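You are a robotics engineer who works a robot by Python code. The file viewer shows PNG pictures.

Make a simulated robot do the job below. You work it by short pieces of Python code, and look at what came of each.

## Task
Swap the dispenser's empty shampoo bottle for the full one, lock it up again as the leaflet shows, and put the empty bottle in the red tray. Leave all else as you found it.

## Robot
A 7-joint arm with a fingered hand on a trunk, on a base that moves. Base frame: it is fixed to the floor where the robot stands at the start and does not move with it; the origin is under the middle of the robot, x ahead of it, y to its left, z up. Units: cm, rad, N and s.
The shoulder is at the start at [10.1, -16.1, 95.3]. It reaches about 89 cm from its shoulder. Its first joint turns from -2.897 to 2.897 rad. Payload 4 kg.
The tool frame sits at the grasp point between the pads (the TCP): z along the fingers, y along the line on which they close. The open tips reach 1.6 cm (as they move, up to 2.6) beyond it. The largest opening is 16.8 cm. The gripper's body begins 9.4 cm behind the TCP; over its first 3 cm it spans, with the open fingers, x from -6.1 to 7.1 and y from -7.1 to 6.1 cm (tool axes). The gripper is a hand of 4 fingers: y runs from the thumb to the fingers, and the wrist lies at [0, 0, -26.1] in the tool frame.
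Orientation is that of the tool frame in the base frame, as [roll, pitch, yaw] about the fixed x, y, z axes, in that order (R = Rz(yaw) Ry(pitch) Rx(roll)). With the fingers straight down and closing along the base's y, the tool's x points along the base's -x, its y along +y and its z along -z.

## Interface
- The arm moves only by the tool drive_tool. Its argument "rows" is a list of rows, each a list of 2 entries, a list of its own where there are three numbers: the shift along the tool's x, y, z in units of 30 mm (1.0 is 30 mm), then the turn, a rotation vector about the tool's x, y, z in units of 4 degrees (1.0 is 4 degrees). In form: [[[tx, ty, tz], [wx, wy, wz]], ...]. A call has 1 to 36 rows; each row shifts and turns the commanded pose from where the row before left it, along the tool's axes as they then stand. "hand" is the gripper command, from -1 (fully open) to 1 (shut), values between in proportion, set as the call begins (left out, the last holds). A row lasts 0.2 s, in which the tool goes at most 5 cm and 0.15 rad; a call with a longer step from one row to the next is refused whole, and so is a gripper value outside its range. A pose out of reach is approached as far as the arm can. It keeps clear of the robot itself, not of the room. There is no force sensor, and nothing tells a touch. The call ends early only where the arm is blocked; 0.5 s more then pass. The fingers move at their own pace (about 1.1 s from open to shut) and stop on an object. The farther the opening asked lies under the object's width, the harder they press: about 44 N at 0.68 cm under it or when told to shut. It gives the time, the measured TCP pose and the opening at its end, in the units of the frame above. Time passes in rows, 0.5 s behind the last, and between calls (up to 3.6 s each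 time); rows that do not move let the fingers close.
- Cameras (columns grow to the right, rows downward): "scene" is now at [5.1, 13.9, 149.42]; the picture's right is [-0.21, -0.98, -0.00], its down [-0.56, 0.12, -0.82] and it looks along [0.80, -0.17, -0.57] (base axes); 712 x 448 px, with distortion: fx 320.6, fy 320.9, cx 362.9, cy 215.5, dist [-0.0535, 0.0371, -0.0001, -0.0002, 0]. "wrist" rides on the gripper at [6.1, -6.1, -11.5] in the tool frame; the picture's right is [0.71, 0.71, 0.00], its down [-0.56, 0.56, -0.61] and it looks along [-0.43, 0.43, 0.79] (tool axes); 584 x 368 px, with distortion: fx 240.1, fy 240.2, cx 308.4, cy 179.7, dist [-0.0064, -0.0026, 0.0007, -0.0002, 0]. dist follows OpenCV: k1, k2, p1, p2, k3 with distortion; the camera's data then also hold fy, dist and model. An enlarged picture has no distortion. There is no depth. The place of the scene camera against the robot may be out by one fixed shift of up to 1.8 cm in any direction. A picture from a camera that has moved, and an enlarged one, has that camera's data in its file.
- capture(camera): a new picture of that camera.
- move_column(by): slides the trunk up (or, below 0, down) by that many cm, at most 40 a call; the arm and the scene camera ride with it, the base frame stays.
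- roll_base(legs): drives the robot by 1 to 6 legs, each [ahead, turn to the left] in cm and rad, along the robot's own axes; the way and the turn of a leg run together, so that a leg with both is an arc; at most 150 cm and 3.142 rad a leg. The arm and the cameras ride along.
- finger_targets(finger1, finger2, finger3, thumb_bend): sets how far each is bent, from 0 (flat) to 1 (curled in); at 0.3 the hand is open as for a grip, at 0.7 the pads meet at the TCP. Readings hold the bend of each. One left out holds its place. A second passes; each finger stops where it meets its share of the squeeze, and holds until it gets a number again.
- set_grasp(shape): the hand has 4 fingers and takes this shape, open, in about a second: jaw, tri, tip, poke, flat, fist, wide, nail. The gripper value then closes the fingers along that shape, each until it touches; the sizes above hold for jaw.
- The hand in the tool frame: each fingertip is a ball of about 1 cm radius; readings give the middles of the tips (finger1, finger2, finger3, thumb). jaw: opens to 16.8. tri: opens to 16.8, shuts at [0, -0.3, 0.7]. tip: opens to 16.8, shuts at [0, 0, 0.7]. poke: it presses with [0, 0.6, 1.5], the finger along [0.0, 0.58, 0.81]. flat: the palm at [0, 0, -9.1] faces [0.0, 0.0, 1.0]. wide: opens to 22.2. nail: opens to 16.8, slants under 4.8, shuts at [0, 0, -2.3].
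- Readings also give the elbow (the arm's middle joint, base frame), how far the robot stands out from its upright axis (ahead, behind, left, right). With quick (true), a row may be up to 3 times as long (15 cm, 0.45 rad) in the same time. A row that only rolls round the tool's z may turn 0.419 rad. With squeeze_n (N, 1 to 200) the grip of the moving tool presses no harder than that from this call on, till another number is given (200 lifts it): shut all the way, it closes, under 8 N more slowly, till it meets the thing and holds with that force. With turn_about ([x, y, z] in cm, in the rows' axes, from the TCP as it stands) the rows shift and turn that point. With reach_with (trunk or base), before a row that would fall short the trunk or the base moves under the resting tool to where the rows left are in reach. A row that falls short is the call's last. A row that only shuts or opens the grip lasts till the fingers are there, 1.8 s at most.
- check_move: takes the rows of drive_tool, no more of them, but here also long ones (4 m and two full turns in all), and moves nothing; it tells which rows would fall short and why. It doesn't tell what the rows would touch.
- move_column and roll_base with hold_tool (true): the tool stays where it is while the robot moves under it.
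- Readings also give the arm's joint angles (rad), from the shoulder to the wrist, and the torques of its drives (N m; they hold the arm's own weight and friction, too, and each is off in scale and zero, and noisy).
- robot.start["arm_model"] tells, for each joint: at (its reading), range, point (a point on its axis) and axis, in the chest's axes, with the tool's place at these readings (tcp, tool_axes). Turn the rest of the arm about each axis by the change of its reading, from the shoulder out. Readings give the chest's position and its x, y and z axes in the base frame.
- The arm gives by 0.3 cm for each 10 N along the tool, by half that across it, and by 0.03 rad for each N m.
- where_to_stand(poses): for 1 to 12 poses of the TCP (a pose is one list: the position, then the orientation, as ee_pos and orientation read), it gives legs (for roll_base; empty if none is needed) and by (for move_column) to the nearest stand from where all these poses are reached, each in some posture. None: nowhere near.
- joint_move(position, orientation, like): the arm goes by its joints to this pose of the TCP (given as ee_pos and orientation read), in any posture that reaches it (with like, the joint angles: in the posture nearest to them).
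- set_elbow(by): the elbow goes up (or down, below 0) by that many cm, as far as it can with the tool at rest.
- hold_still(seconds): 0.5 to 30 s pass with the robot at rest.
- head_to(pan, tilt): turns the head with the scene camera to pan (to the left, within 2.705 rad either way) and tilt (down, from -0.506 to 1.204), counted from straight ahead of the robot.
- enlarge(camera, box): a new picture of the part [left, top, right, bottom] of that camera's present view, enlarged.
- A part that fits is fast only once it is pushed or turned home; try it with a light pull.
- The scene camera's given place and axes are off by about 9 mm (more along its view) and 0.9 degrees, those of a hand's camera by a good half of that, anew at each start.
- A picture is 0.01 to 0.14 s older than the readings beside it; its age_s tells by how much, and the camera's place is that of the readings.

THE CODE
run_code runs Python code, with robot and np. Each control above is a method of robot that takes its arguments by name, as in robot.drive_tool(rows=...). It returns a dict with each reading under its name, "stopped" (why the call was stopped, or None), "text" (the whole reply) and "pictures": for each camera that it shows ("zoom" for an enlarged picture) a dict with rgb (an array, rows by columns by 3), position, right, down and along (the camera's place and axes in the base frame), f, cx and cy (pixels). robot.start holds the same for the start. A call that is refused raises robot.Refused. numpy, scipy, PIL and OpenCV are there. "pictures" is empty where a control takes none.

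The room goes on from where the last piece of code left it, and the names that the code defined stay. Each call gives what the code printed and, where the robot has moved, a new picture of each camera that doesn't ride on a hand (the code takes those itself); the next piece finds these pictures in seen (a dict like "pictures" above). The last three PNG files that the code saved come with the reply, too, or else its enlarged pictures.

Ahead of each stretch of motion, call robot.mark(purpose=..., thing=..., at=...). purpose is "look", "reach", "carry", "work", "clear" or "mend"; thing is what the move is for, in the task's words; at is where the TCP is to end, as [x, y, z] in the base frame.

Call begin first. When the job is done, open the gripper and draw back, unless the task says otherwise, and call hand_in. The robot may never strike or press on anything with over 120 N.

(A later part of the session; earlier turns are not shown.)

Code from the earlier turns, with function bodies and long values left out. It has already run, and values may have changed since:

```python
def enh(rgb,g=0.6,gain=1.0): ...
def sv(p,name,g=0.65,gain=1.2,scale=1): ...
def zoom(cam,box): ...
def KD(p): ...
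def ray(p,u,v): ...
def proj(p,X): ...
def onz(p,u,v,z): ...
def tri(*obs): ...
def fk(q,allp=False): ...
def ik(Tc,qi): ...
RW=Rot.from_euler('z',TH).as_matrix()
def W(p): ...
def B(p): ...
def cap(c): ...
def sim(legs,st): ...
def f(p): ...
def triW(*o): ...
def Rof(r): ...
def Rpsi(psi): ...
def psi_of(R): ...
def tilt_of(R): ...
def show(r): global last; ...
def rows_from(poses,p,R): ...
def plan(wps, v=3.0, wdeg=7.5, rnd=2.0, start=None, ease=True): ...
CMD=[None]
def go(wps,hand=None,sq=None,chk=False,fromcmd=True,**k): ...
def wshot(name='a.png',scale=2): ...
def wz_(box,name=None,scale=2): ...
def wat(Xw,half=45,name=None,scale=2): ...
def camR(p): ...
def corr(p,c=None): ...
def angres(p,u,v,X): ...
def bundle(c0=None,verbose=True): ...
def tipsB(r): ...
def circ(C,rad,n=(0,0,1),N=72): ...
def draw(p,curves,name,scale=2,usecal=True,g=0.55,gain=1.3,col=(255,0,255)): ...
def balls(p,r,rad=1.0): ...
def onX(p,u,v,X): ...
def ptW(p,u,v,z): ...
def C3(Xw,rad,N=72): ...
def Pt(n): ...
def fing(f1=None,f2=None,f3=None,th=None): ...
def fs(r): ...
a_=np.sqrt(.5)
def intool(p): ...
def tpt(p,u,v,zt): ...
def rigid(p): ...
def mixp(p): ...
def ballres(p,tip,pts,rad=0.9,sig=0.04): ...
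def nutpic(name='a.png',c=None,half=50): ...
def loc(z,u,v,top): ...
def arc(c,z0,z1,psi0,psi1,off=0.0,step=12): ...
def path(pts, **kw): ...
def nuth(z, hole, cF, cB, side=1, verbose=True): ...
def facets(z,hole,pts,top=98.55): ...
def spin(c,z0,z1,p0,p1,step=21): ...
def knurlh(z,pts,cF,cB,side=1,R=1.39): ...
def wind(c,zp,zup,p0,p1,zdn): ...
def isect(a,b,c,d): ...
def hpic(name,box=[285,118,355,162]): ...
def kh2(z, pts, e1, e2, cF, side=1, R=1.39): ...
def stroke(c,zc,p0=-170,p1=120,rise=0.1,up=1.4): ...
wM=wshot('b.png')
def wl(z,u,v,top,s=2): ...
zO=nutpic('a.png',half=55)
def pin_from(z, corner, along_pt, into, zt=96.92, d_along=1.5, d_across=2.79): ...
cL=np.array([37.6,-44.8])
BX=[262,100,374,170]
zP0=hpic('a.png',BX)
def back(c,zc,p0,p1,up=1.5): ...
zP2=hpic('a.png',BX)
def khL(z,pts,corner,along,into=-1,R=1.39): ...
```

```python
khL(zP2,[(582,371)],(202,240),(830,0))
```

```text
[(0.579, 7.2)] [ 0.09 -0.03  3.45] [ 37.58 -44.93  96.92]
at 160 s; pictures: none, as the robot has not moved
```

```python
cL=np.array([37.62,-44.84])
ZP=[]
for i,zc in enumerate((99.8,99.9,100.0)):
    r=path(spin(cL,zc,zc+0.08,-155,155,step=20))
    if r['stopped']: break
    r=back(cL,zc+0.1,-155,155,up=1.6)
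    if r['stopped']: break
    ZP.append(hpic('abc'[i]+'.png',BX))
```

```text
t 163.6 stop None W [ 37.55 -44.89 100.4 ] psi 154.66 tilt [0.18 0.17] w 0.17 q [0.26, -0.42, 0.49, 1.39, -0.01, 1.25, -2.55] chz 110.38
   [0.69, 0.69, 0.7, 0.68] [[1.05, -0.02, 0.55], [-0.02, 1.18, 0.6], [-1.23, -0.02, 0.44], [-0.02, -1.24, 0.62]] tq [2.48, 0.48, -8.19, -2.83, 0.33, -0.08, 0.02]
t 168.1 stop None W [ 37.61 -44.74 100.64] psi -155.20 tilt [0.11 0.11] w 0.28 q [-0.39, 0.46, 0.5, 1.38, -0.01, 1.26, 2.62] chz 110.4
   [0.68, 0.68, 0.69, 0.69] [[1.31, 0.04, 0.67], [-0.01, 1.2, 0.68], [-1.18, 0.1, 0.69], [-0.01, -1.26, 0.69]] tq [0.28, 0.12, -8.19, -2.85, -0.05, -0.11, 0.04]
t 172.1 stop None W [ 37.7  -44.79 100.49] psi 154.61 tilt [0.33 0.22] w 0.28 q [0.26, -0.42, 0.49, 1.39, -0.01, 1.25, -2.55] chz 110.39
   [0.68, 0.69, 0.69, 0.7] [[1.31, 0.04, 0.67], [0.09, 1.12, 0.74], [-1.18, 0.1, 0.69], [0.03, -1.23, 0.7]] tq [1.88, 1.13, -8.58, -3.83, 0.42, -0.51, 0.04]
t 176.6 stop None W [ 37.64 -44.79 100.57] psi -155.37 tilt [-0.02  0.12] w 0.26 q [-0.38, 0.46, 0.5, 1.38, -0.01, 1.26, 2.62] chz 110.4
   [0.68, 0.69, 0.69, 0.69] [[1.31, 0.04, 0.67], [0.01, 1.25, 0.77], [-1.18, 0.1, 0.69], [0.05, -1.16, 0.72]] tq [0.03, 0.51, -8.61, -3.11, -0.06, -0.15, 0.05]
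t 180.6 stop None W [ 37.49 -44.69 100.69] psi 154.43 tilt [-0.26  0.19] w 0.3 q [0.26, -0.42, 0.49, 1.38, -0.01, 1.27, -2.54] chz 110.38
   [0.68, 0.69, 0.69, 0.69] [[1.24, 0.05, 0.81], [0.01, 1.25, 0.77], [-1.18, 0.1, 0.69], [0.05, -1.16, 0.72]] tq [1.4, 1.02, -7.57, -3.05, 0.11, -0.45, 0.05]
t 184.8 stop None W [ 37.49 -44.91 100.7 ] psi -155.49 tilt [0.16 0.01] w 0.3 q [-0.39, 0.46, 0.5, 1.38, 0.0, 1.26, 2.62] chz 110.41
   [0.68, 0.69, 0.69, 0.69] [[1.26, -0.1, 0.77], [0.01, 1.25, 0.77], [-1.18, 0.1, 0.69], [0.05, -1.16, 0.72]] tq [-0.18, 0.34, -8.45, -3.07, -0.07, 0.03, 0.04]
at 185 s; pictures: scene, a.png, b.png, c.png
```

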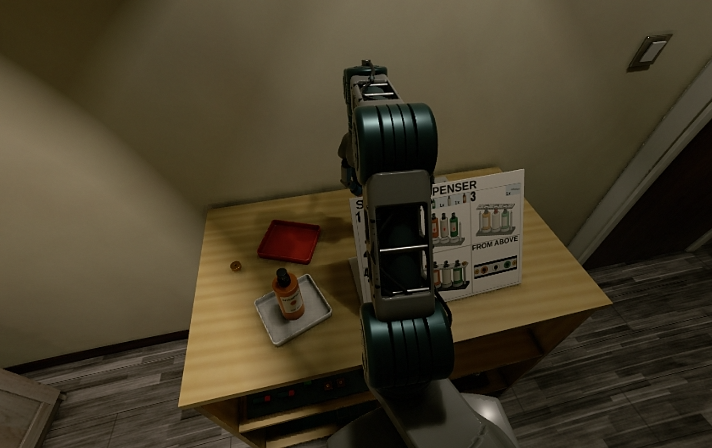

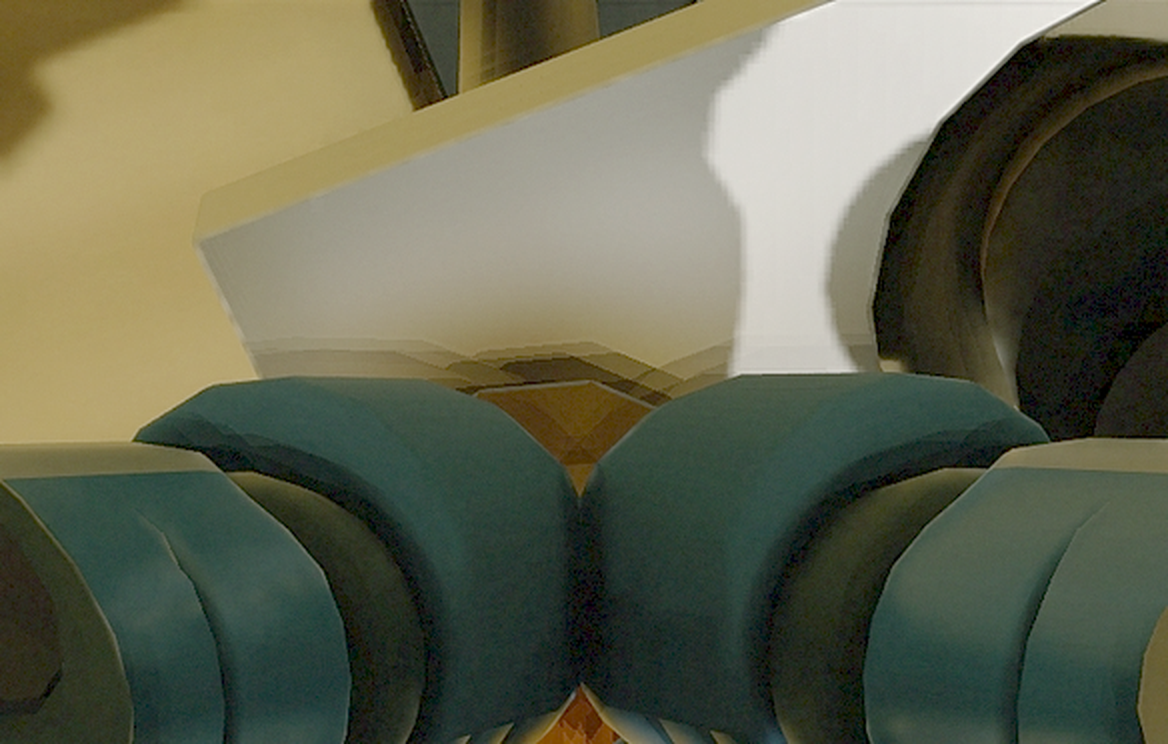

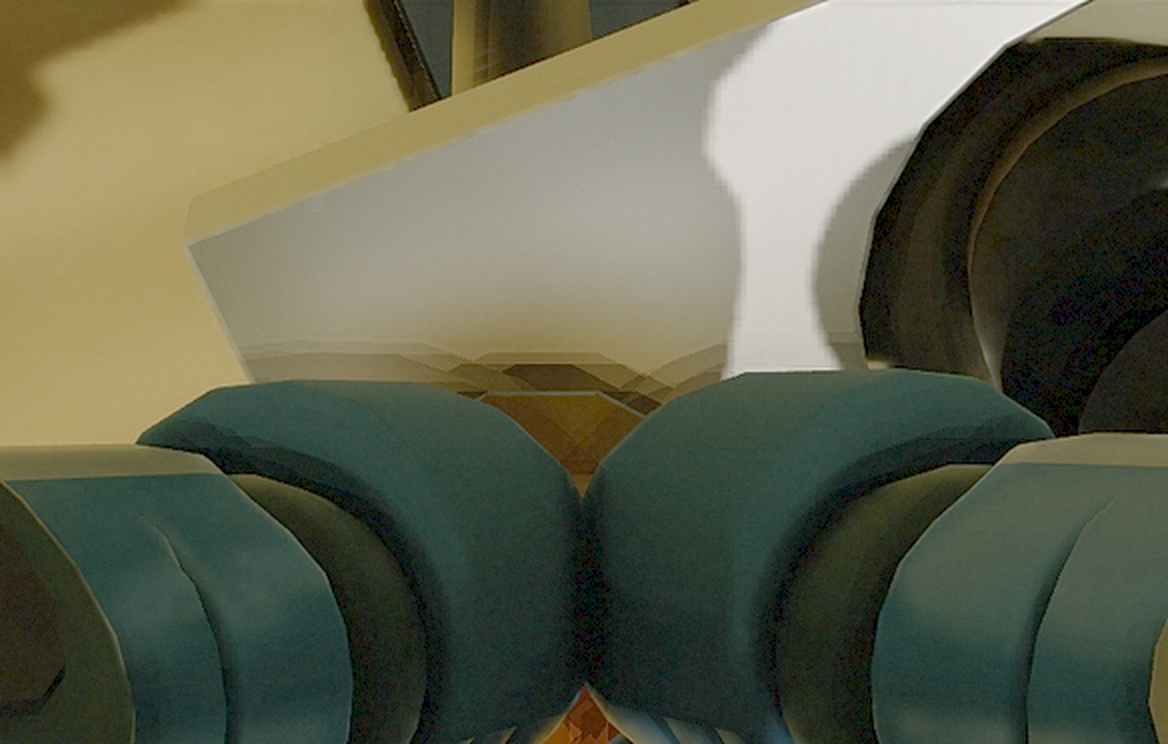

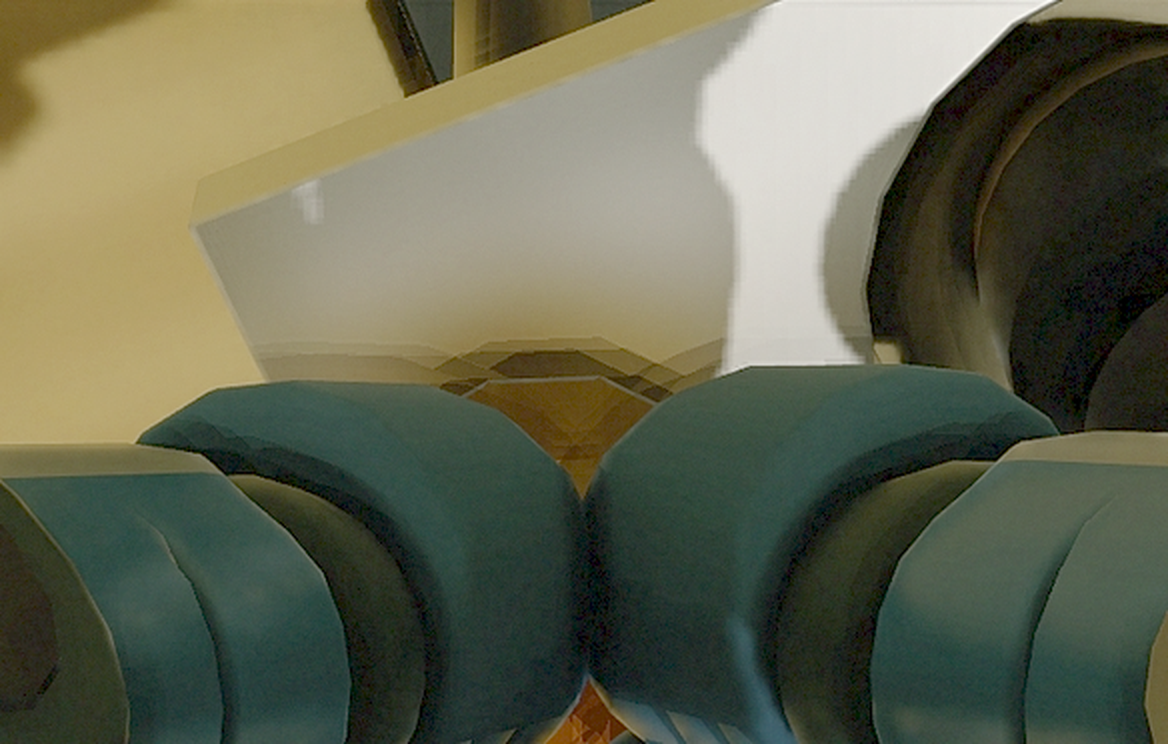

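```python
khL(ZP[0],[(480,391),(591,380)],(194,243),(836,0))
khL(ZP[1],[(486,394),(600,393)],(184,246),(830,0))
khL(ZP[2],[(489,380),(603,376)],(191,226),(782,0))
```

```text
[(0.658, 1.3), (0.649, 0.4)] [-0.09  0.01  3.72] [ 37.57 -44.66  96.92]
[(0.723, 27.0), (0.746, 25.6)] [-0.12 -0.04  3.65] [ 37.63 -44.66  96.92]
[(0.803, 27.8), (0.807, 26.4)] [-0.03 -0.07  3.78] [ 37.55 -44.85  96.92]
at 185 s; pictures: none, as the robot has not moved
```

```python
r=path(spin(cL,100.1,100.15,-155,155,step=20))
robot.mark(purpose='reach',thing='left nut',at=B([*cL,99.25]).tolist())
r=path([[*cL,101.0,155],[*cL,101.7,155]]+spin(cL,101.7,101.7,155,46.4))
r=path([[*cL,101.7,46.4],[*cL,101.5,46.4],[*cL,101.2,46.4],[*cL,100.7,46.4]],hand=0.54)
nR=np.r_[cL,98.9];zQ=nutpic('a.png',half=55)
```

```text
t 188.5 stop None W [ 37.5  -44.85 100.74] psi 154.55 tilt [0.26 0.07] w 0.1 q [0.23, -0.38, 0.48, 1.4, -0.0, 1.25, -2.56] chz 110.35
   [0.69, 0.69, 0.68, 0.69] [[1.05, 0.0, 0.59], [-0.01, 1.24, 0.61], [-1.27, -0.04, 0.77], [0.0, -1.05, 0.75]] tq [1.47, 1.07, -8.64, -3.45, 0.24, -0.47, 0.0]
t 190.6 stop None W [ 37.66 -44.92 101.66] psi 45.68 tilt [0.26 0.19] w 0.22 q [0.0, -0.07, 0.44, 1.43, -0.01, 1.27, -0.74] chz 110.54
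   [0.68, 0.69, 0.68, 0.69] [[1.31, -0.03, 0.76], [-0.05, 1.21, 0.65], [-1.27, -0.04, 0.77], [-0.01, -1.18, 0.66]] tq [0.0, 0.34, -12.33, -5.56, -0.08, 0.13, 0.04]
t 192.3 stop None W [ 37.58 -44.78 100.63] psi 46.02 tilt [0.19 0.03] w 3.83 q [0.0, -0.08, 0.44, 1.46, -0.0, 1.24, -0.75] chz 110.54
   [0.61, 0.61, 0.61, 0.61] [[2.91, 0.02, 0.69], [0.0, 2.9, 0.61], [-2.95, 0.02, 0.64], [-0.01, -2.87, 0.76]] tq [0.32, 0.34, -12.52, -5.52, -0.01, 0.01, 0.06]
at 192 s; pictures: scene, a.png
```

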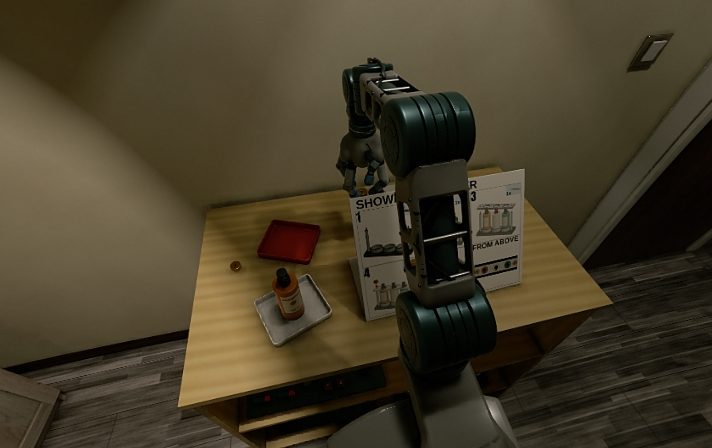

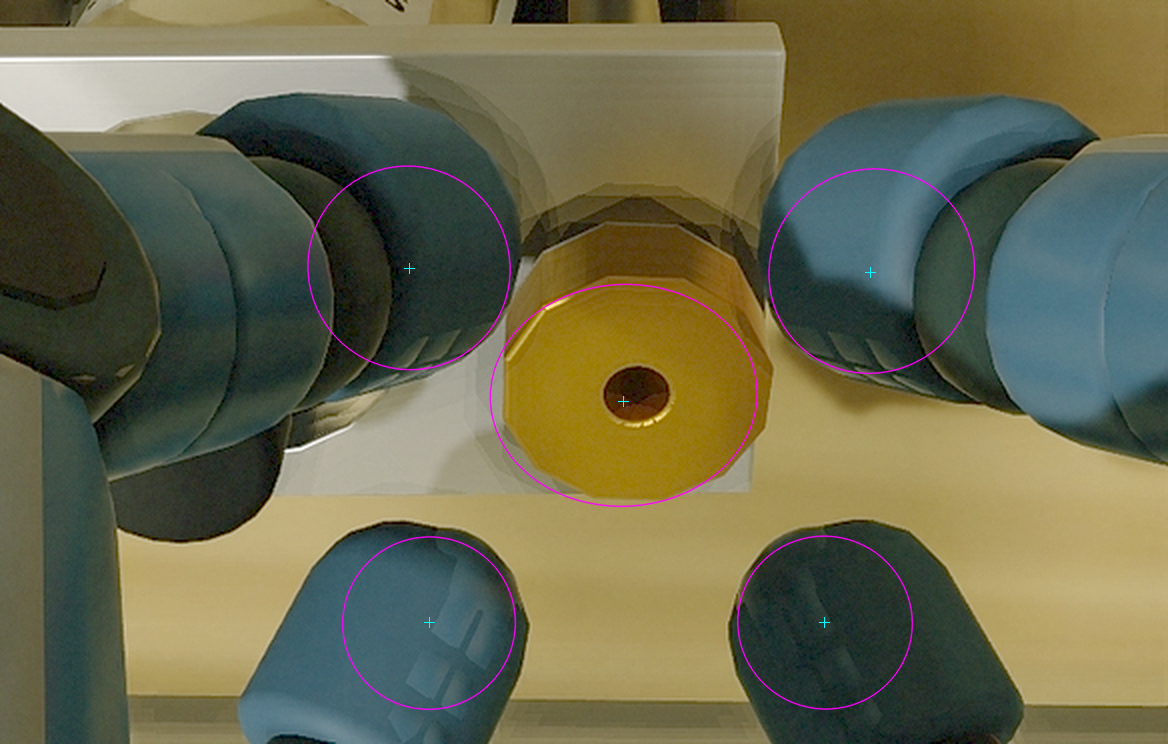

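```python
h,pin=nuth(zQ,(636,395),(786,54),(751,491),side=-1)
cL=np.array([37.6,-44.8])
r=path([[*cL,100.0,46.4],[*cL,99.5,46.4],[*cL,99.27,46.4]])
r=show(robot.drive_tool(rows=[[[0,0,0],[0,0,0]]],hand=1.0,squeeze_n=10));fs(r)
zQ1=wz_([278,120,358,200])
robot.mark(purpose='carry',thing='left nut',at=B([28.2,-15.5,83.9]).tolist())
r=path([[*cL,99.27,46.4],[*cL,99.45,46.4],[*cL,99.65,46.4]])
zQ2=wz_([278,120,358,200],'a.png')
```

```text
w 5.529 h 2.055 miss 0.032 pin tool [0.05 0.1  3.87] W [ 37.62 -44.67  96.76]
t 193.4 stop None W [ 37.52 -44.93  99.19] psi 46.02 tilt [0.19 0.03] w 3.83 q [0.0, -0.08, 0.46, 1.49, -0.0, 1.19, -0.75] chz 110.54
   [0.61, 0.61, 0.61, 0.61] [[2.91, 0.02, 0.69], [0.0, 2.9, 0.61], [-2.95, 0.02, 0.64], [-0.01, -2.87, 0.76]] tq [-0.58, 0.19, -12.28, -5.91, 0.03, 0.11, 0.13]
t 194.8 stop None W [ 37.54 -44.88  99.17] psi 46.02 tilt [0.19 0.03] w 2.45 q [0.0, -0.08, 0.46, 1.49, -0.0, 1.19, -0.75] chz 110.54
   [0.64, 0.64, 0.65, 0.64] [[2.14, 0.01, 0.61], [0.07, 2.24, 0.65], [-2.02, 0.02, 0.65], [-0.01, -2.02, 0.63]] tq [0.46, 0.51, -12.9, -5.8, 0.08, 0.1, 0.04]
t 195.8 stop None W [ 37.65 -44.87  99.66] psi 46.02 tilt [0.19 0.03] w 2.45 q [0.0, -0.08, 0.45, 1.48, -0.0, 1.21, -0.75] chz 110.54
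   [0.64, 0.64, 0.65, 0.64] [[2.14, 0.01, 0.61], [0.07, 2.24, 0.65], [-2.09, 0.02, 0.62], [-0.01, -2.02, 0.63]] tq [-0.08, 0.35, -12.55, -5.96, 0.03, 0.16, -0.01]
at 196 s; pictures: scene, a.png
```

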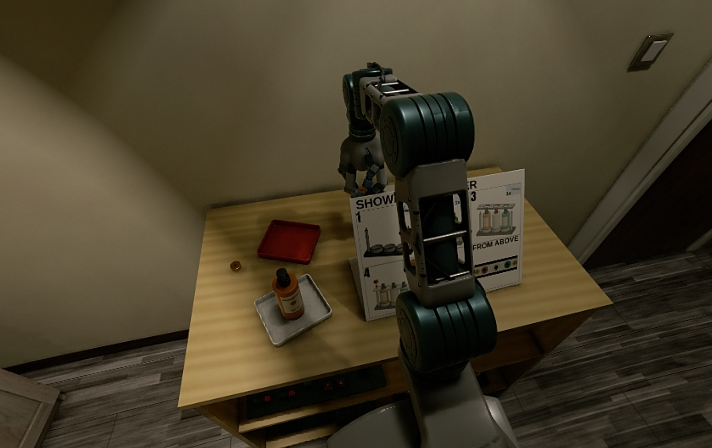

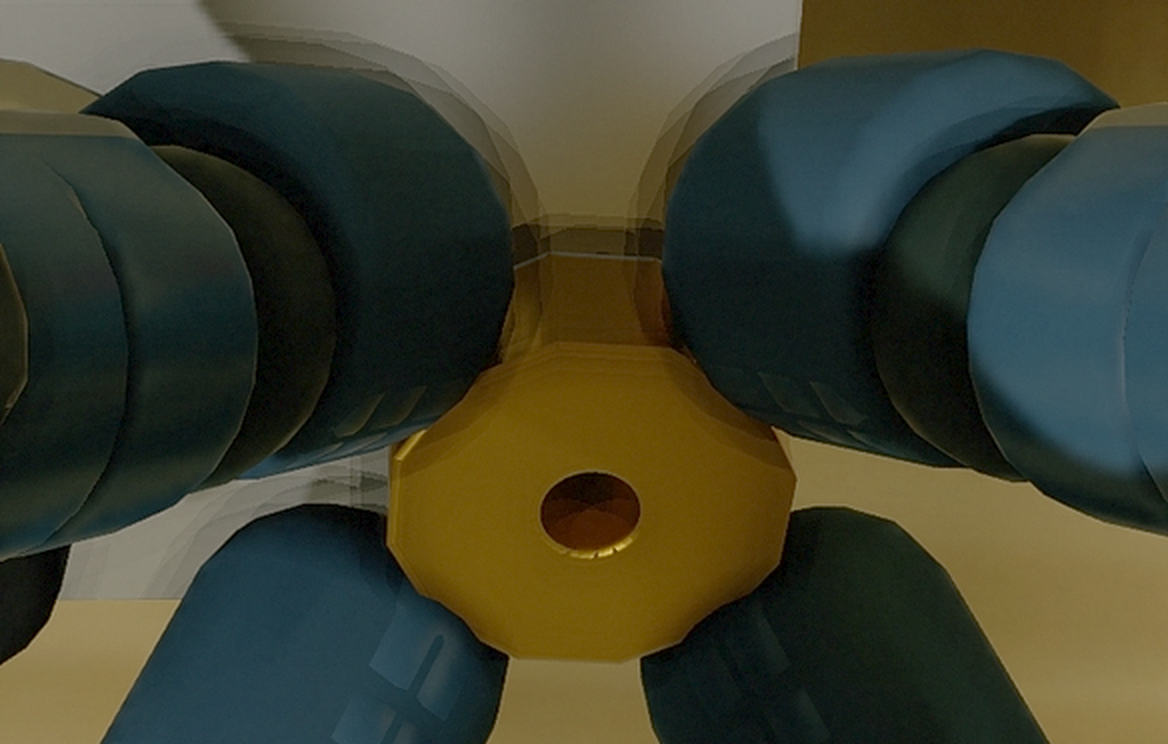

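```python
r=path([[*cL,z,46.4] for z in (100.2,101.1,102.2,102.8)])
zR=wat(np.r_[cL,97.6],40,'a.png')
PB=np.array([28.2,-15.5])
r=go([[35.5,-26,102.5,46],[*PB,94,45],[*PB,85.0,45]],v=3.5,rnd=5)
r=path([[*PB,84.3,45],[*PB,83.9,45],[*PB,83.7,45]])
zR2=wz_([278,120,358,200],'b.png')
```

```text
t 197.0 stop None W [ 37.65 -44.77 102.84] psi 46.02 tilt [0.19 0.03] w 2.45 q [0.0, -0.07, 0.43, 1.41, -0.01, 1.3, -0.74] chz 110.54
   [0.64, 0.64, 0.65, 0.64] [[2.14, 0.01, 0.61], [0.07, 2.24, 0.65], [-2.09, 0.02, 0.62], [-0.01, -2.02, 0.63]] tq [0.16, 0.31, -13.02, -5.74, -0.04, 0.14, 0.0]
t 200.5 stop None W [ 28.41 -15.59  84.93] psi 44.87 tilt [0.11 0.1 ] w 2.39 q [-0.39, -0.25, 0.7, 1.64, 0.0, 0.8, -0.16] chz 110.54
t 201.7 stop None W [ 28.43 -15.35  83.8 ] psi 44.87 tilt [0.11 0.1 ] w 2.38 q [-0.39, -0.25, 0.73, 1.64, -0.0, 0.78, -0.16] chz 110.54
   [0.65, 0.65, 0.65, 0.64] [[2.14, 0.01, 0.61], [0.02, 2.15, 0.58], [-1.95, 0.02, 0.67], [-0.01, -2.02, 0.63]] tq [0.35, 0.34, -12.78, -4.57, 0.05, -0.13, 0.03]
at 202 s; pictures: scene, a.png, b.png
```

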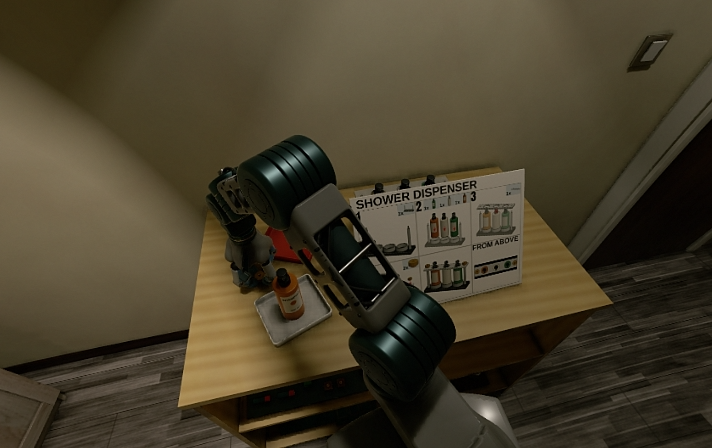

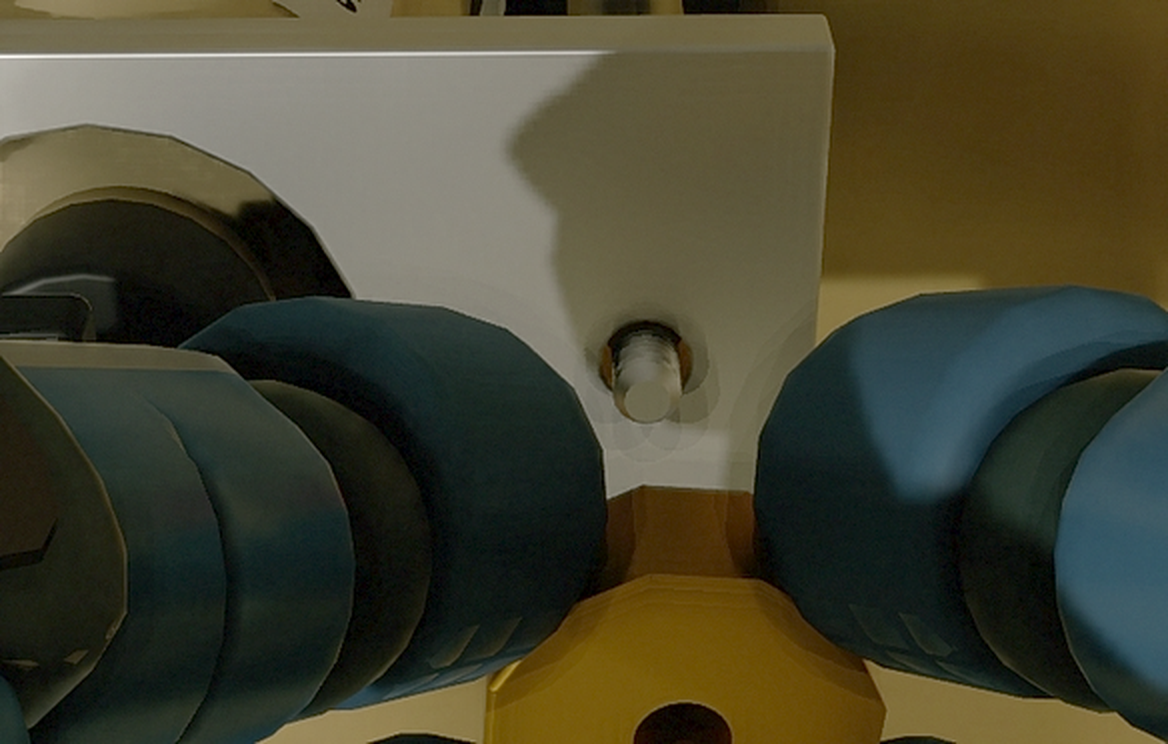

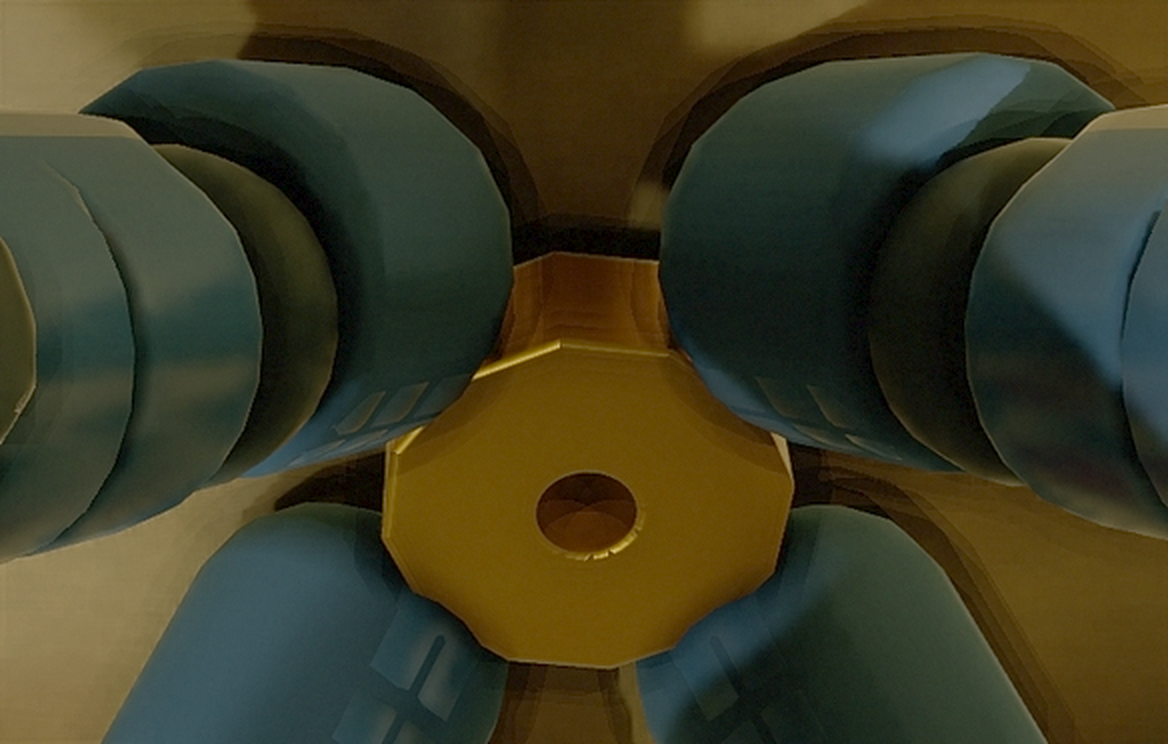

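```python
robot.mark(purpose='clear',thing='left nut',at=B([*PB,88]).tolist())
r=path([[*PB,83.7,45],[*PB,83.72,45],[*PB,83.8,45],[*PB,84.3,45],[*PB,85.5,45],[*PB,87.5,45]],hand=0.52,squeeze_n=44)
zS=wat([28.4,-15.4,83.5],45,'a.png')
robot.mark(purpose='reach',thing='locking bar',at=B([37.9,-56.6,97.2]).tolist())
r=go([[29.5,-16.5,95,35],[36,-24,101,0]],v=3.5,rnd=4,hand=-0.3)
wS=wshot('b.png');fs(r)
```

```text
t 204.0 stop None W [ 28.37 -15.56  87.52] psi 44.87 tilt [0.11 0.1 ] w 4.12 q [-0.39, -0.26, 0.64, 1.64, 0.0, 0.86, -0.16] chz 110.54
   [0.6, 0.6, 0.6, 0.6] [[3.0, 0.03, 0.7], [0.01, 3.11, 0.76], [-3.01, -0.05, 0.66], [-0.02, -3.0, 0.74]] tq [-0.58, 0.4, -13.4, -5.21, -0.01, 0.18, 0.0]
t 206.2 stop None W [ 36.14 -23.93 101.  ] psi -0.39 tilt [-0.09  0.29] w 10.9 q [-0.36, -0.03, 0.56, 1.26, -0.02, 1.32, 0.4] chz 110.54
   [0.44, 0.44, 0.44, 0.44] [[6.36, 0.04, 0.67], [-0.04, 6.36, 0.7], [-6.39, -0.01, 0.64], [0.03, -6.46, 0.7]] tq [-0.52, 0.26, -13.91, -5.54, -0.01, -0.01, 0.05]
at 206 s; pictures: scene, a.png, b.png
```

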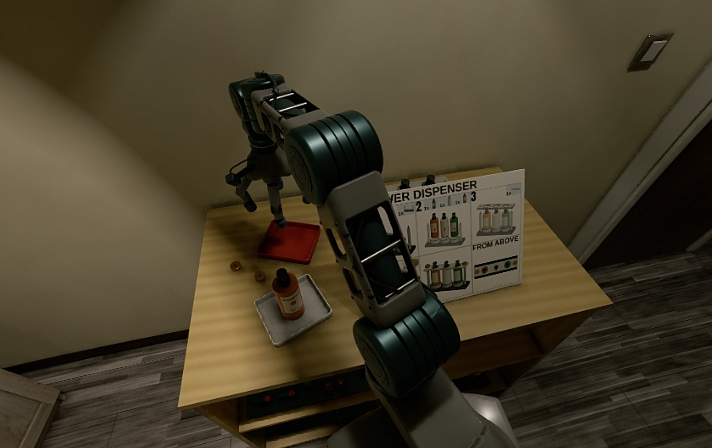

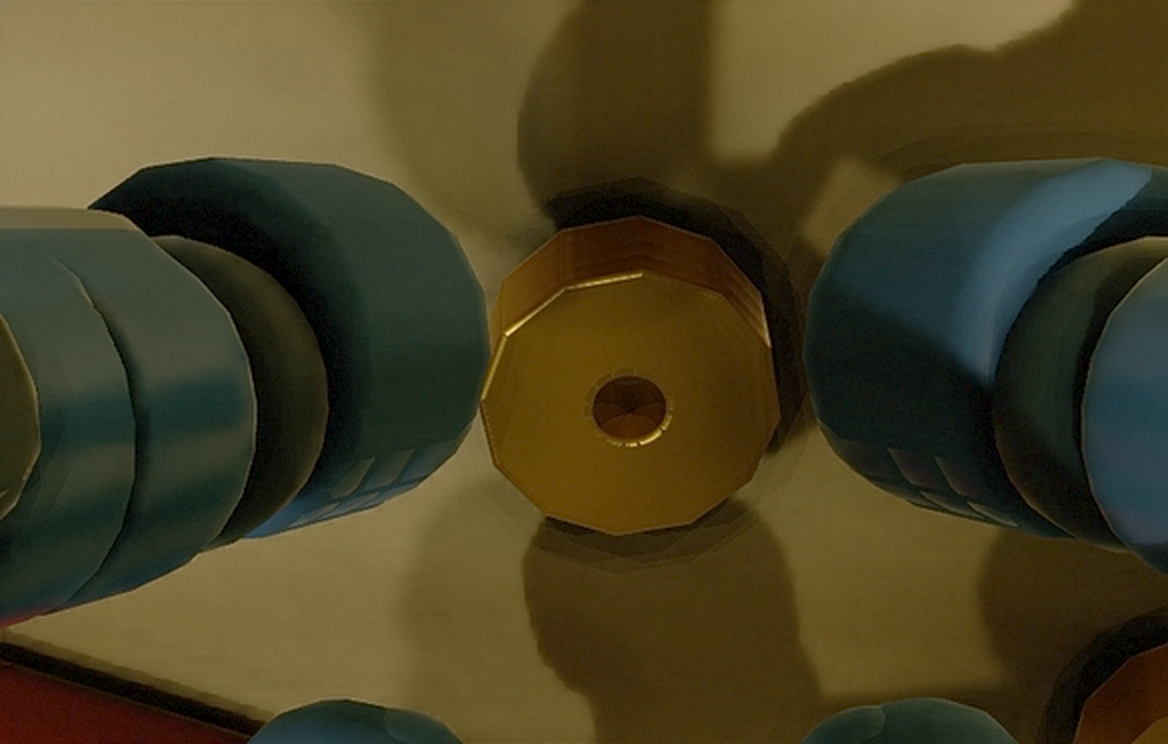

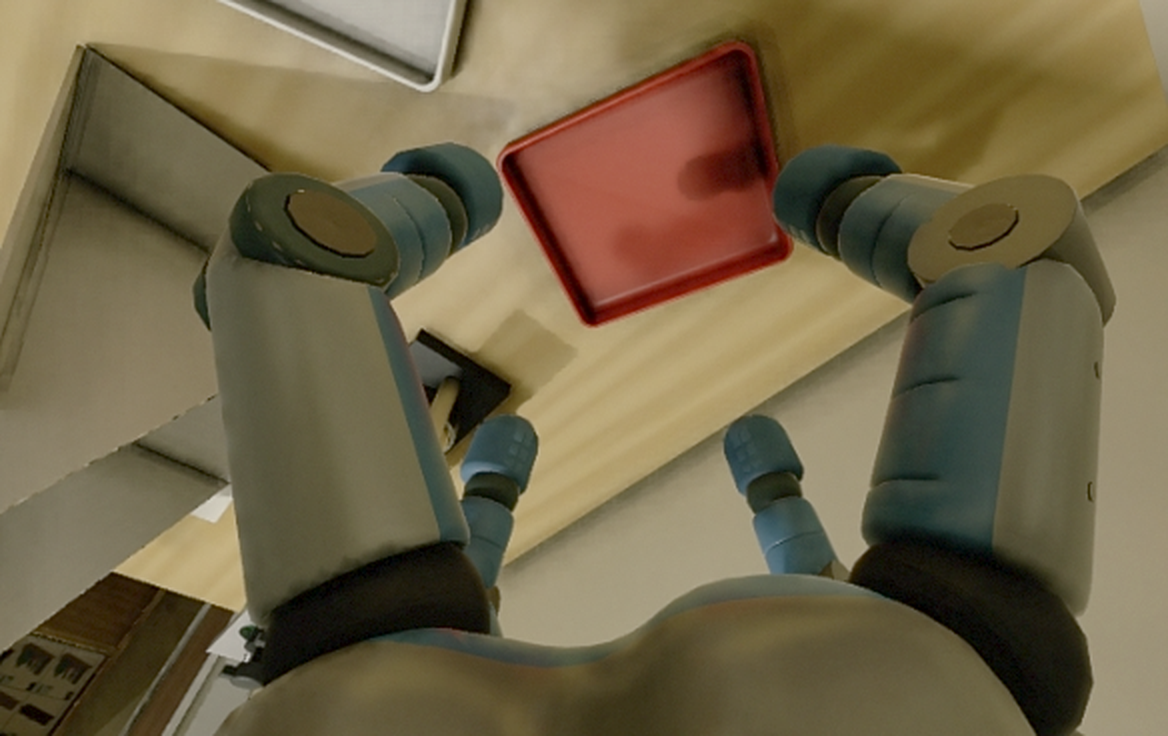

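```python
PBm=wl(zS,629,408,83.5);print('nut B',PBm)
zT=wz_([235,10,415,175],'a.png')
def triw(*obs): 
    X,e=tri(*[(corr(mixp(p)),u/2,v/2) for p,u,v in obs]);return W(X),e
for nm,a,b in [('front',(493,152),(927,3)),('left',(749,36),(1121,124)),('back',(794,255),(960,293)),('right',(588,330),(790,208))]:
    print(nm,triw((wS,*a),(wM,*b)))
print('base FL top',triw((wS,422,331),(wM,660,80)))
print('white corner',wl(wS,434,94,84.2))
```

```text
nut B [ 28.43 -15.52  83.5 ]
front (array([ 29.61, -28.5 ,  83.13]), [0.02, 0.02])
left (array([ 35.45, -14.58,  84.16]), [0.06, 0.06])
back (array([ 47.37, -19.55,  84.21]), [0.12, 0.12])
right (array([ 41.62, -33.66,  83.43]), [0.39, 0.39])
base FL top (array([ 33.48, -43.15,  82.6 ]), [0.04, 0.04])
white corner [ 25.58 -27.78  84.2 ]
at 206 s; pictures: a.png
```

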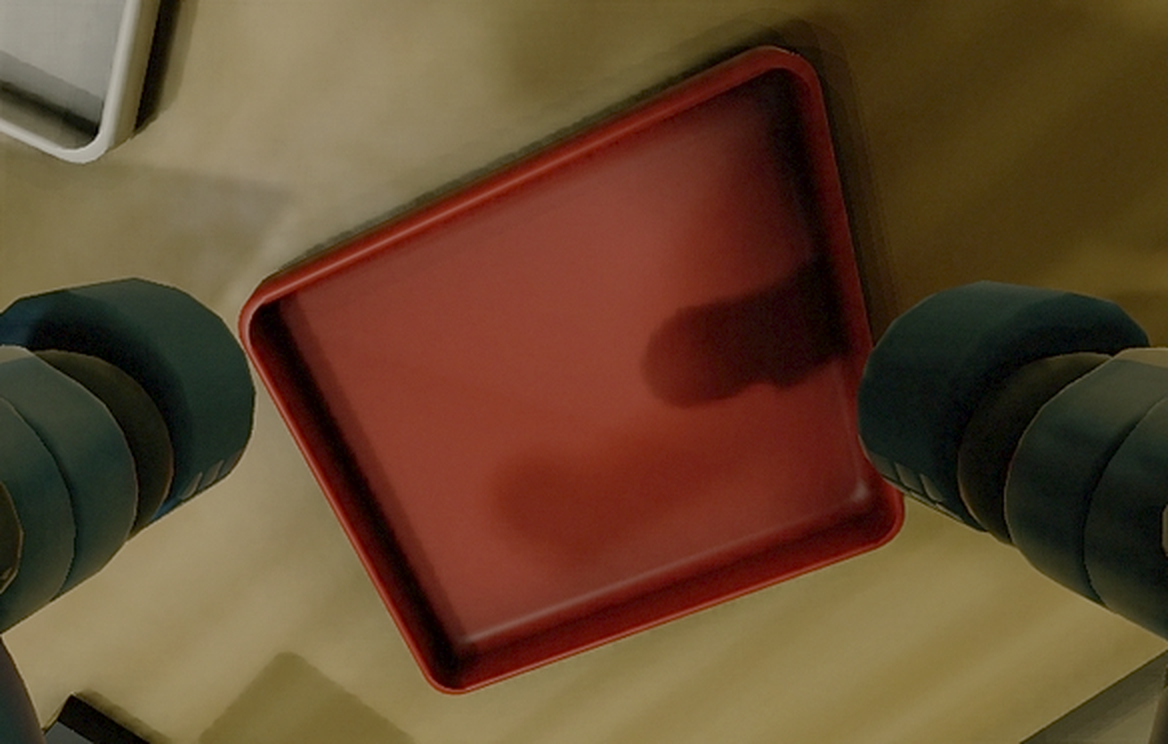

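```python
L={'r':((241,340),(428,682)),'b':((465,694),(890,541)),'l':((818,75),(872,345)),'f':((268,288),(752,52))}
cs=np.array([wl(zT,*isect(*L[a],*L[b]),84.15) for a,b in ('fr','fl','bl','br')]);print(cs)
RT=cs.mean(0)[:2];d=(cs[1]-cs[0])+(cs[2]-cs[3]);RTa=np.degrees(np.arctan2(d[1],d[0]));print(RT,RTa,np.linalg.norm(cs[1]-cs[0]),np.linalg.norm(cs[2]-cs[1]))
PC=np.array([37.9,-56.58]);PSP=-133.54
def chk(wps):
    p,R=CMD[0];poses=[(B(q[:3]),Rpsi(q[3])) for q in wps];print(robot.check_move(rows=rows_from(poses,p,R))['text'])
psT=PSP+RTa-91.46;print(psT)
chk([[38,-40,104,-70],[*PC,104,PSP],[*PC,97.2,PSP],[*PC,103,PSP],[*RT,102,PSP-10],[*RT,92,psT],[*RT,85,psT]])
```

```text
[[ 29.56 -28.31  84.15]
 [ 35.19 -14.3   84.15]
 [ 47.34 -19.41  84.15]
 [ 41.67 -33.39  84.15]]
[ 38.44 -23.85] 68.01024027166426 15.094667305453907 13.183808477148403
-156.98975972833574
every row is in reach
fingertips at the last pose, as now bent (base frame): [[96.7, -15.8, 84.3], [89.6, -10.2, 84.3], [95.1, -3.1, 84.3], [102.3, -8.7, 84.3]]
at 206 s; pictures: scene
```

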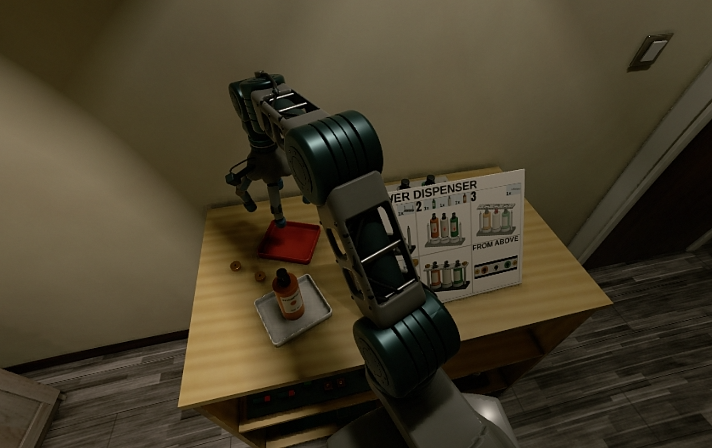

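```python
r=go([[37.5,-34,104.5,-50],[*PC,104,PSP]],v=3.0,rnd=4,wdeg=8,hand=-0.2);fs(r)
wU=wshot('a.png')
```

```text
t 210.3 stop None W [ 37.92 -56.61 103.92] psi -133.83 tilt [-0.18  0.22] w 10.03 q [-0.19, 0.46, 0.53, 1.2, -0.01, 1.41, 2.06] chz 110.54
   [0.46, 0.46, 0.46, 0.46] [[5.84, 0.04, 0.71], [-0.01, 5.85, 0.71], [-5.85, -0.02, 0.69], [0.08, -6.02, 0.74]] tq [-1.03, 0.21, -13.73, -5.96, -0.04, -0.1, 0.07]
at 210 s; pictures: scene, a.png
```

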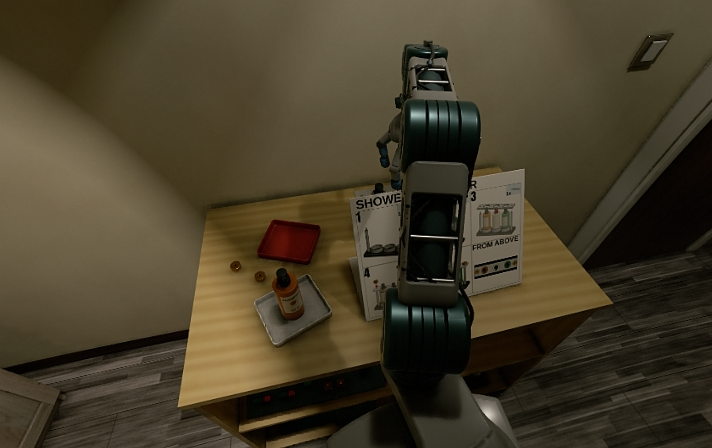

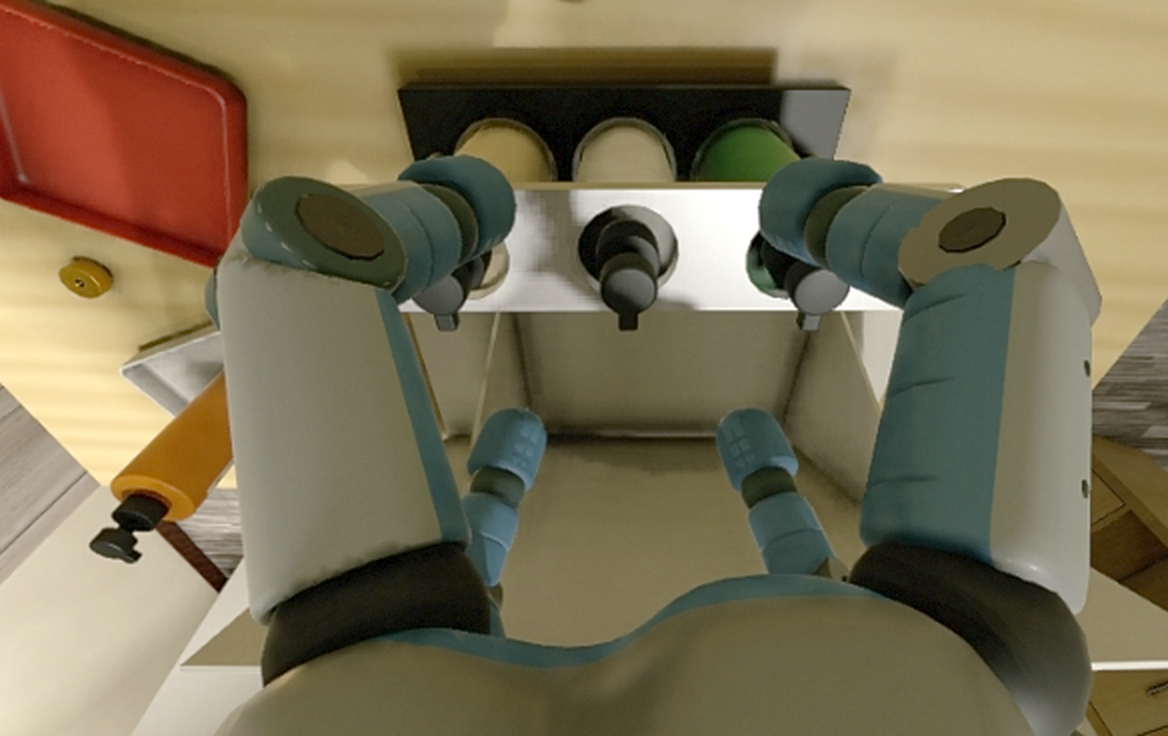

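```python
zU=wz_([190,30,440,188],'a.png')
zU2=wz_([265,85,365,165],'b.png')
```

```text
at 210 s; pictures: a.png, b.png
```

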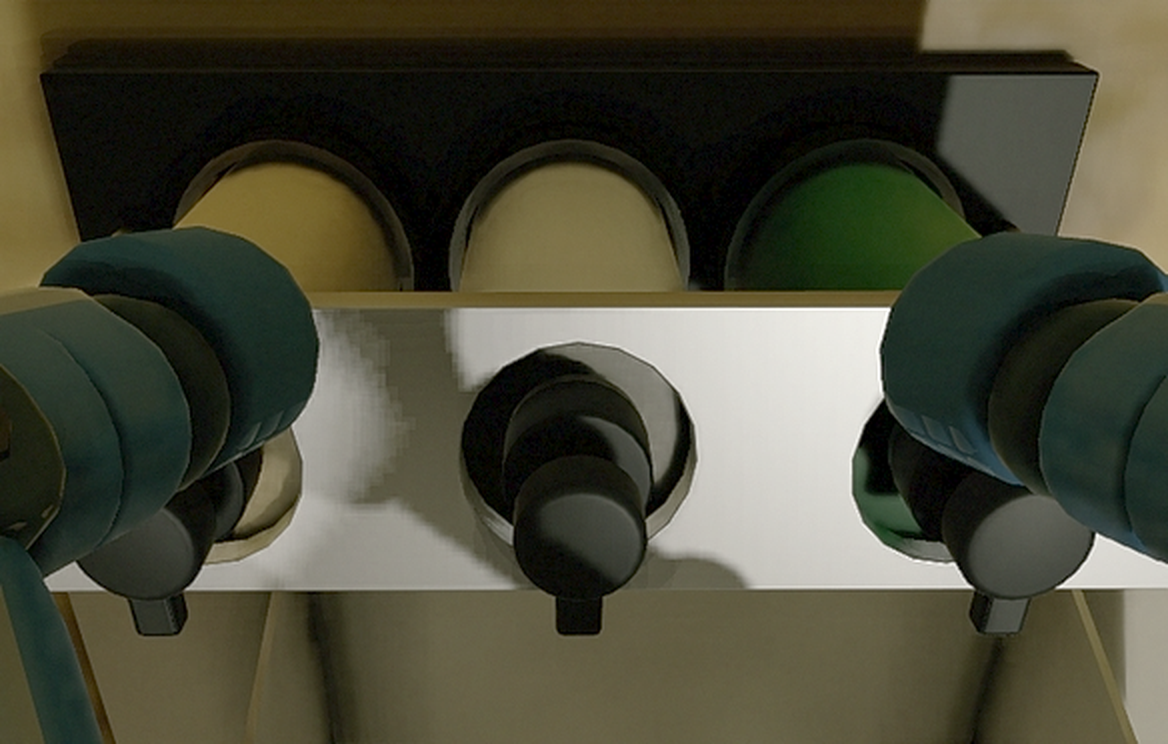

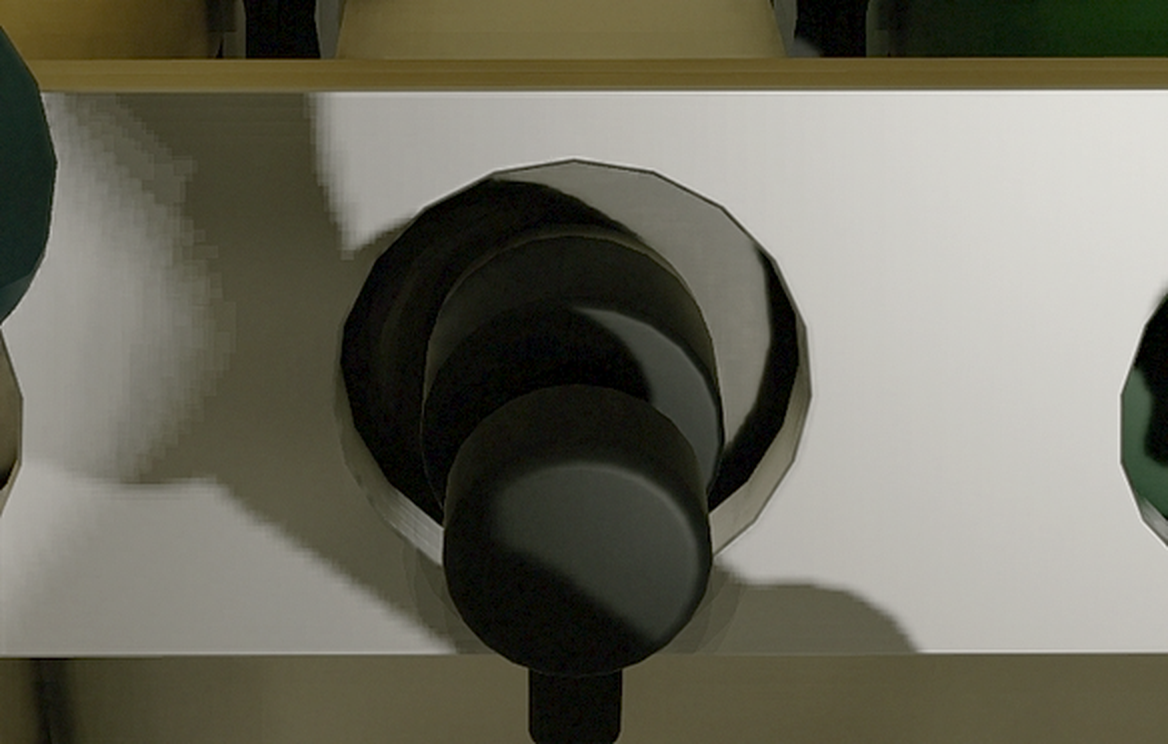

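```python
UV=np.array([[a_,a_,0],[-a_,a_,0],[0,0,1]])
def uv(z,x,y,zt): return UV@tpt(z,x/2,y/2,zt)
zt=zU['p'][2]-96.92
b1,b2=uv(zU,318,310,zt),uv(zU,890,307,zt);f1,f2=uv(zU,60,592,zt),uv(zU,1160,587,zt)
print(b1,b2,f1,f2,'yaw',np.degrees(np.arctan2(*(b2-b1)[1::-1])),np.degrees(np.arctan2(*(f2-f1)[1::-1])))
print('hole',uv(zU2,574,159,zt),uv(zU2,334,397,zt),uv(zU2,813,395,zt))
print('edges',uv(zU2,574,91,zt),uv(zU2,574,655,zt))
for t in (.6,.7,.8): print(t,uv(zU2,574,58,zt+t))
for zb_ in (83.2,83.5,83.8):
    print(zb_,uv(zU,40,75,zU['p'][2]-zb_),uv(zU,1099,73,zU['p'][2]-zb_))
print('pump tops',[wl(zU,x,y,99.85) for x,y in [(137,553),(581,548),(1033,549)]])
```

```text
[-4.5  -2.76  7.  ] [ 5.13 -2.85  7.  ] [-10.35   2.85   7.  ] [11.54  2.65  7.  ] yaw -0.49215606072202145 -0.5121007967818673
hole [-0.1  -2.24  7.  ] [-2.27 -0.01  7.  ] [ 2.13 -0.05  7.  ]
edges [-0.11 -2.82  7.  ] [-0.02  2.76  7.  ]
0.6 [-0.1 -2.9  7.6]
0.7 [-0.1  -2.87  7.7 ]
0.8 [-0.1  -2.84  7.8 ]
83.2 [-13.78  -4.18  20.72] [13.51 -4.31 20.72]
83.5 [-13.66  -4.22  20.42] [13.38 -4.36 20.42]
83.8 [-13.53  -4.27  20.12] [13.25 -4.4  20.12]
pump tops [array([ 37.5 , -49.22,  99.85]), array([ 37.79, -56.52,  99.85]), array([ 37.96, -63.91,  99.85])]
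at 210 s; pictures: none, as the robot has not moved
```

```python
PC=np.array([37.93,-56.52]);PSP=-133.15
r=go([[*PC,97.2,PSP]],v=1.8);fs(r)
wV0=wshot('a.png')
r=show(robot.drive_tool(rows=[[[0,0,0],[0,0,0]]],hand=1.0,squeeze_n=20));fs(r)
r=show(robot.hold_still(seconds=0.5));fs(r)
wV=wshot('b.png')
```

```text
t 211.9 stop None W [ 37.95 -56.66  96.95] psi -133.72 tilt [-0.18  0.22] w 10.03 q [-0.22, 0.5, 0.59, 1.35, -0.0, 1.2, 2.04] chz 110.54
   [0.46, 0.46, 0.46, 0.46] [[5.84, 0.04, 0.71], [-0.01, 5.85, 0.71], [-6.05, 0.01, 0.67], [0.08, -6.02, 0.74]] tq [-0.45, 0.19, -14.08, -5.59, 0.01, -0.09, 0.1]
t 213.4 stop None W [ 37.96 -56.65  96.91] psi -133.72 tilt [-0.23  0.09] w 7.96 q [-0.22, 0.5, 0.59, 1.36, -0.0, 1.2, 2.04] chz 110.54
   [0.52, 0.51, 0.51, 0.51] [[4.88, 0.02, 0.6], [-0.01, 4.94, 0.65], [-4.83, 0.0, 0.68], [0.01, -4.79, 0.53]] tq [0.01, 0.27, -14.67, -6.11, 0.04, -0.02, 0.02]
t 213.9 stop None W [ 37.96 -56.65  96.91] psi -133.72 tilt [-0.23  0.09] w 7.96 q [-0.22, 0.5, 0.59, 1.36, -0.0, 1.2, 2.04] chz 110.54
   [0.52, 0.51, 0.51, 0.51] [[4.88, 0.02, 0.6], [-0.01, 4.94, 0.65], [-4.83, 0.0, 0.68], [0.01, -4.79, 0.53]] tq [0.0, 0.46, -14.62, -6.28, -0.05, 0.01, 0.03]
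at 214 s; pictures: scene, a.png, b.png
```

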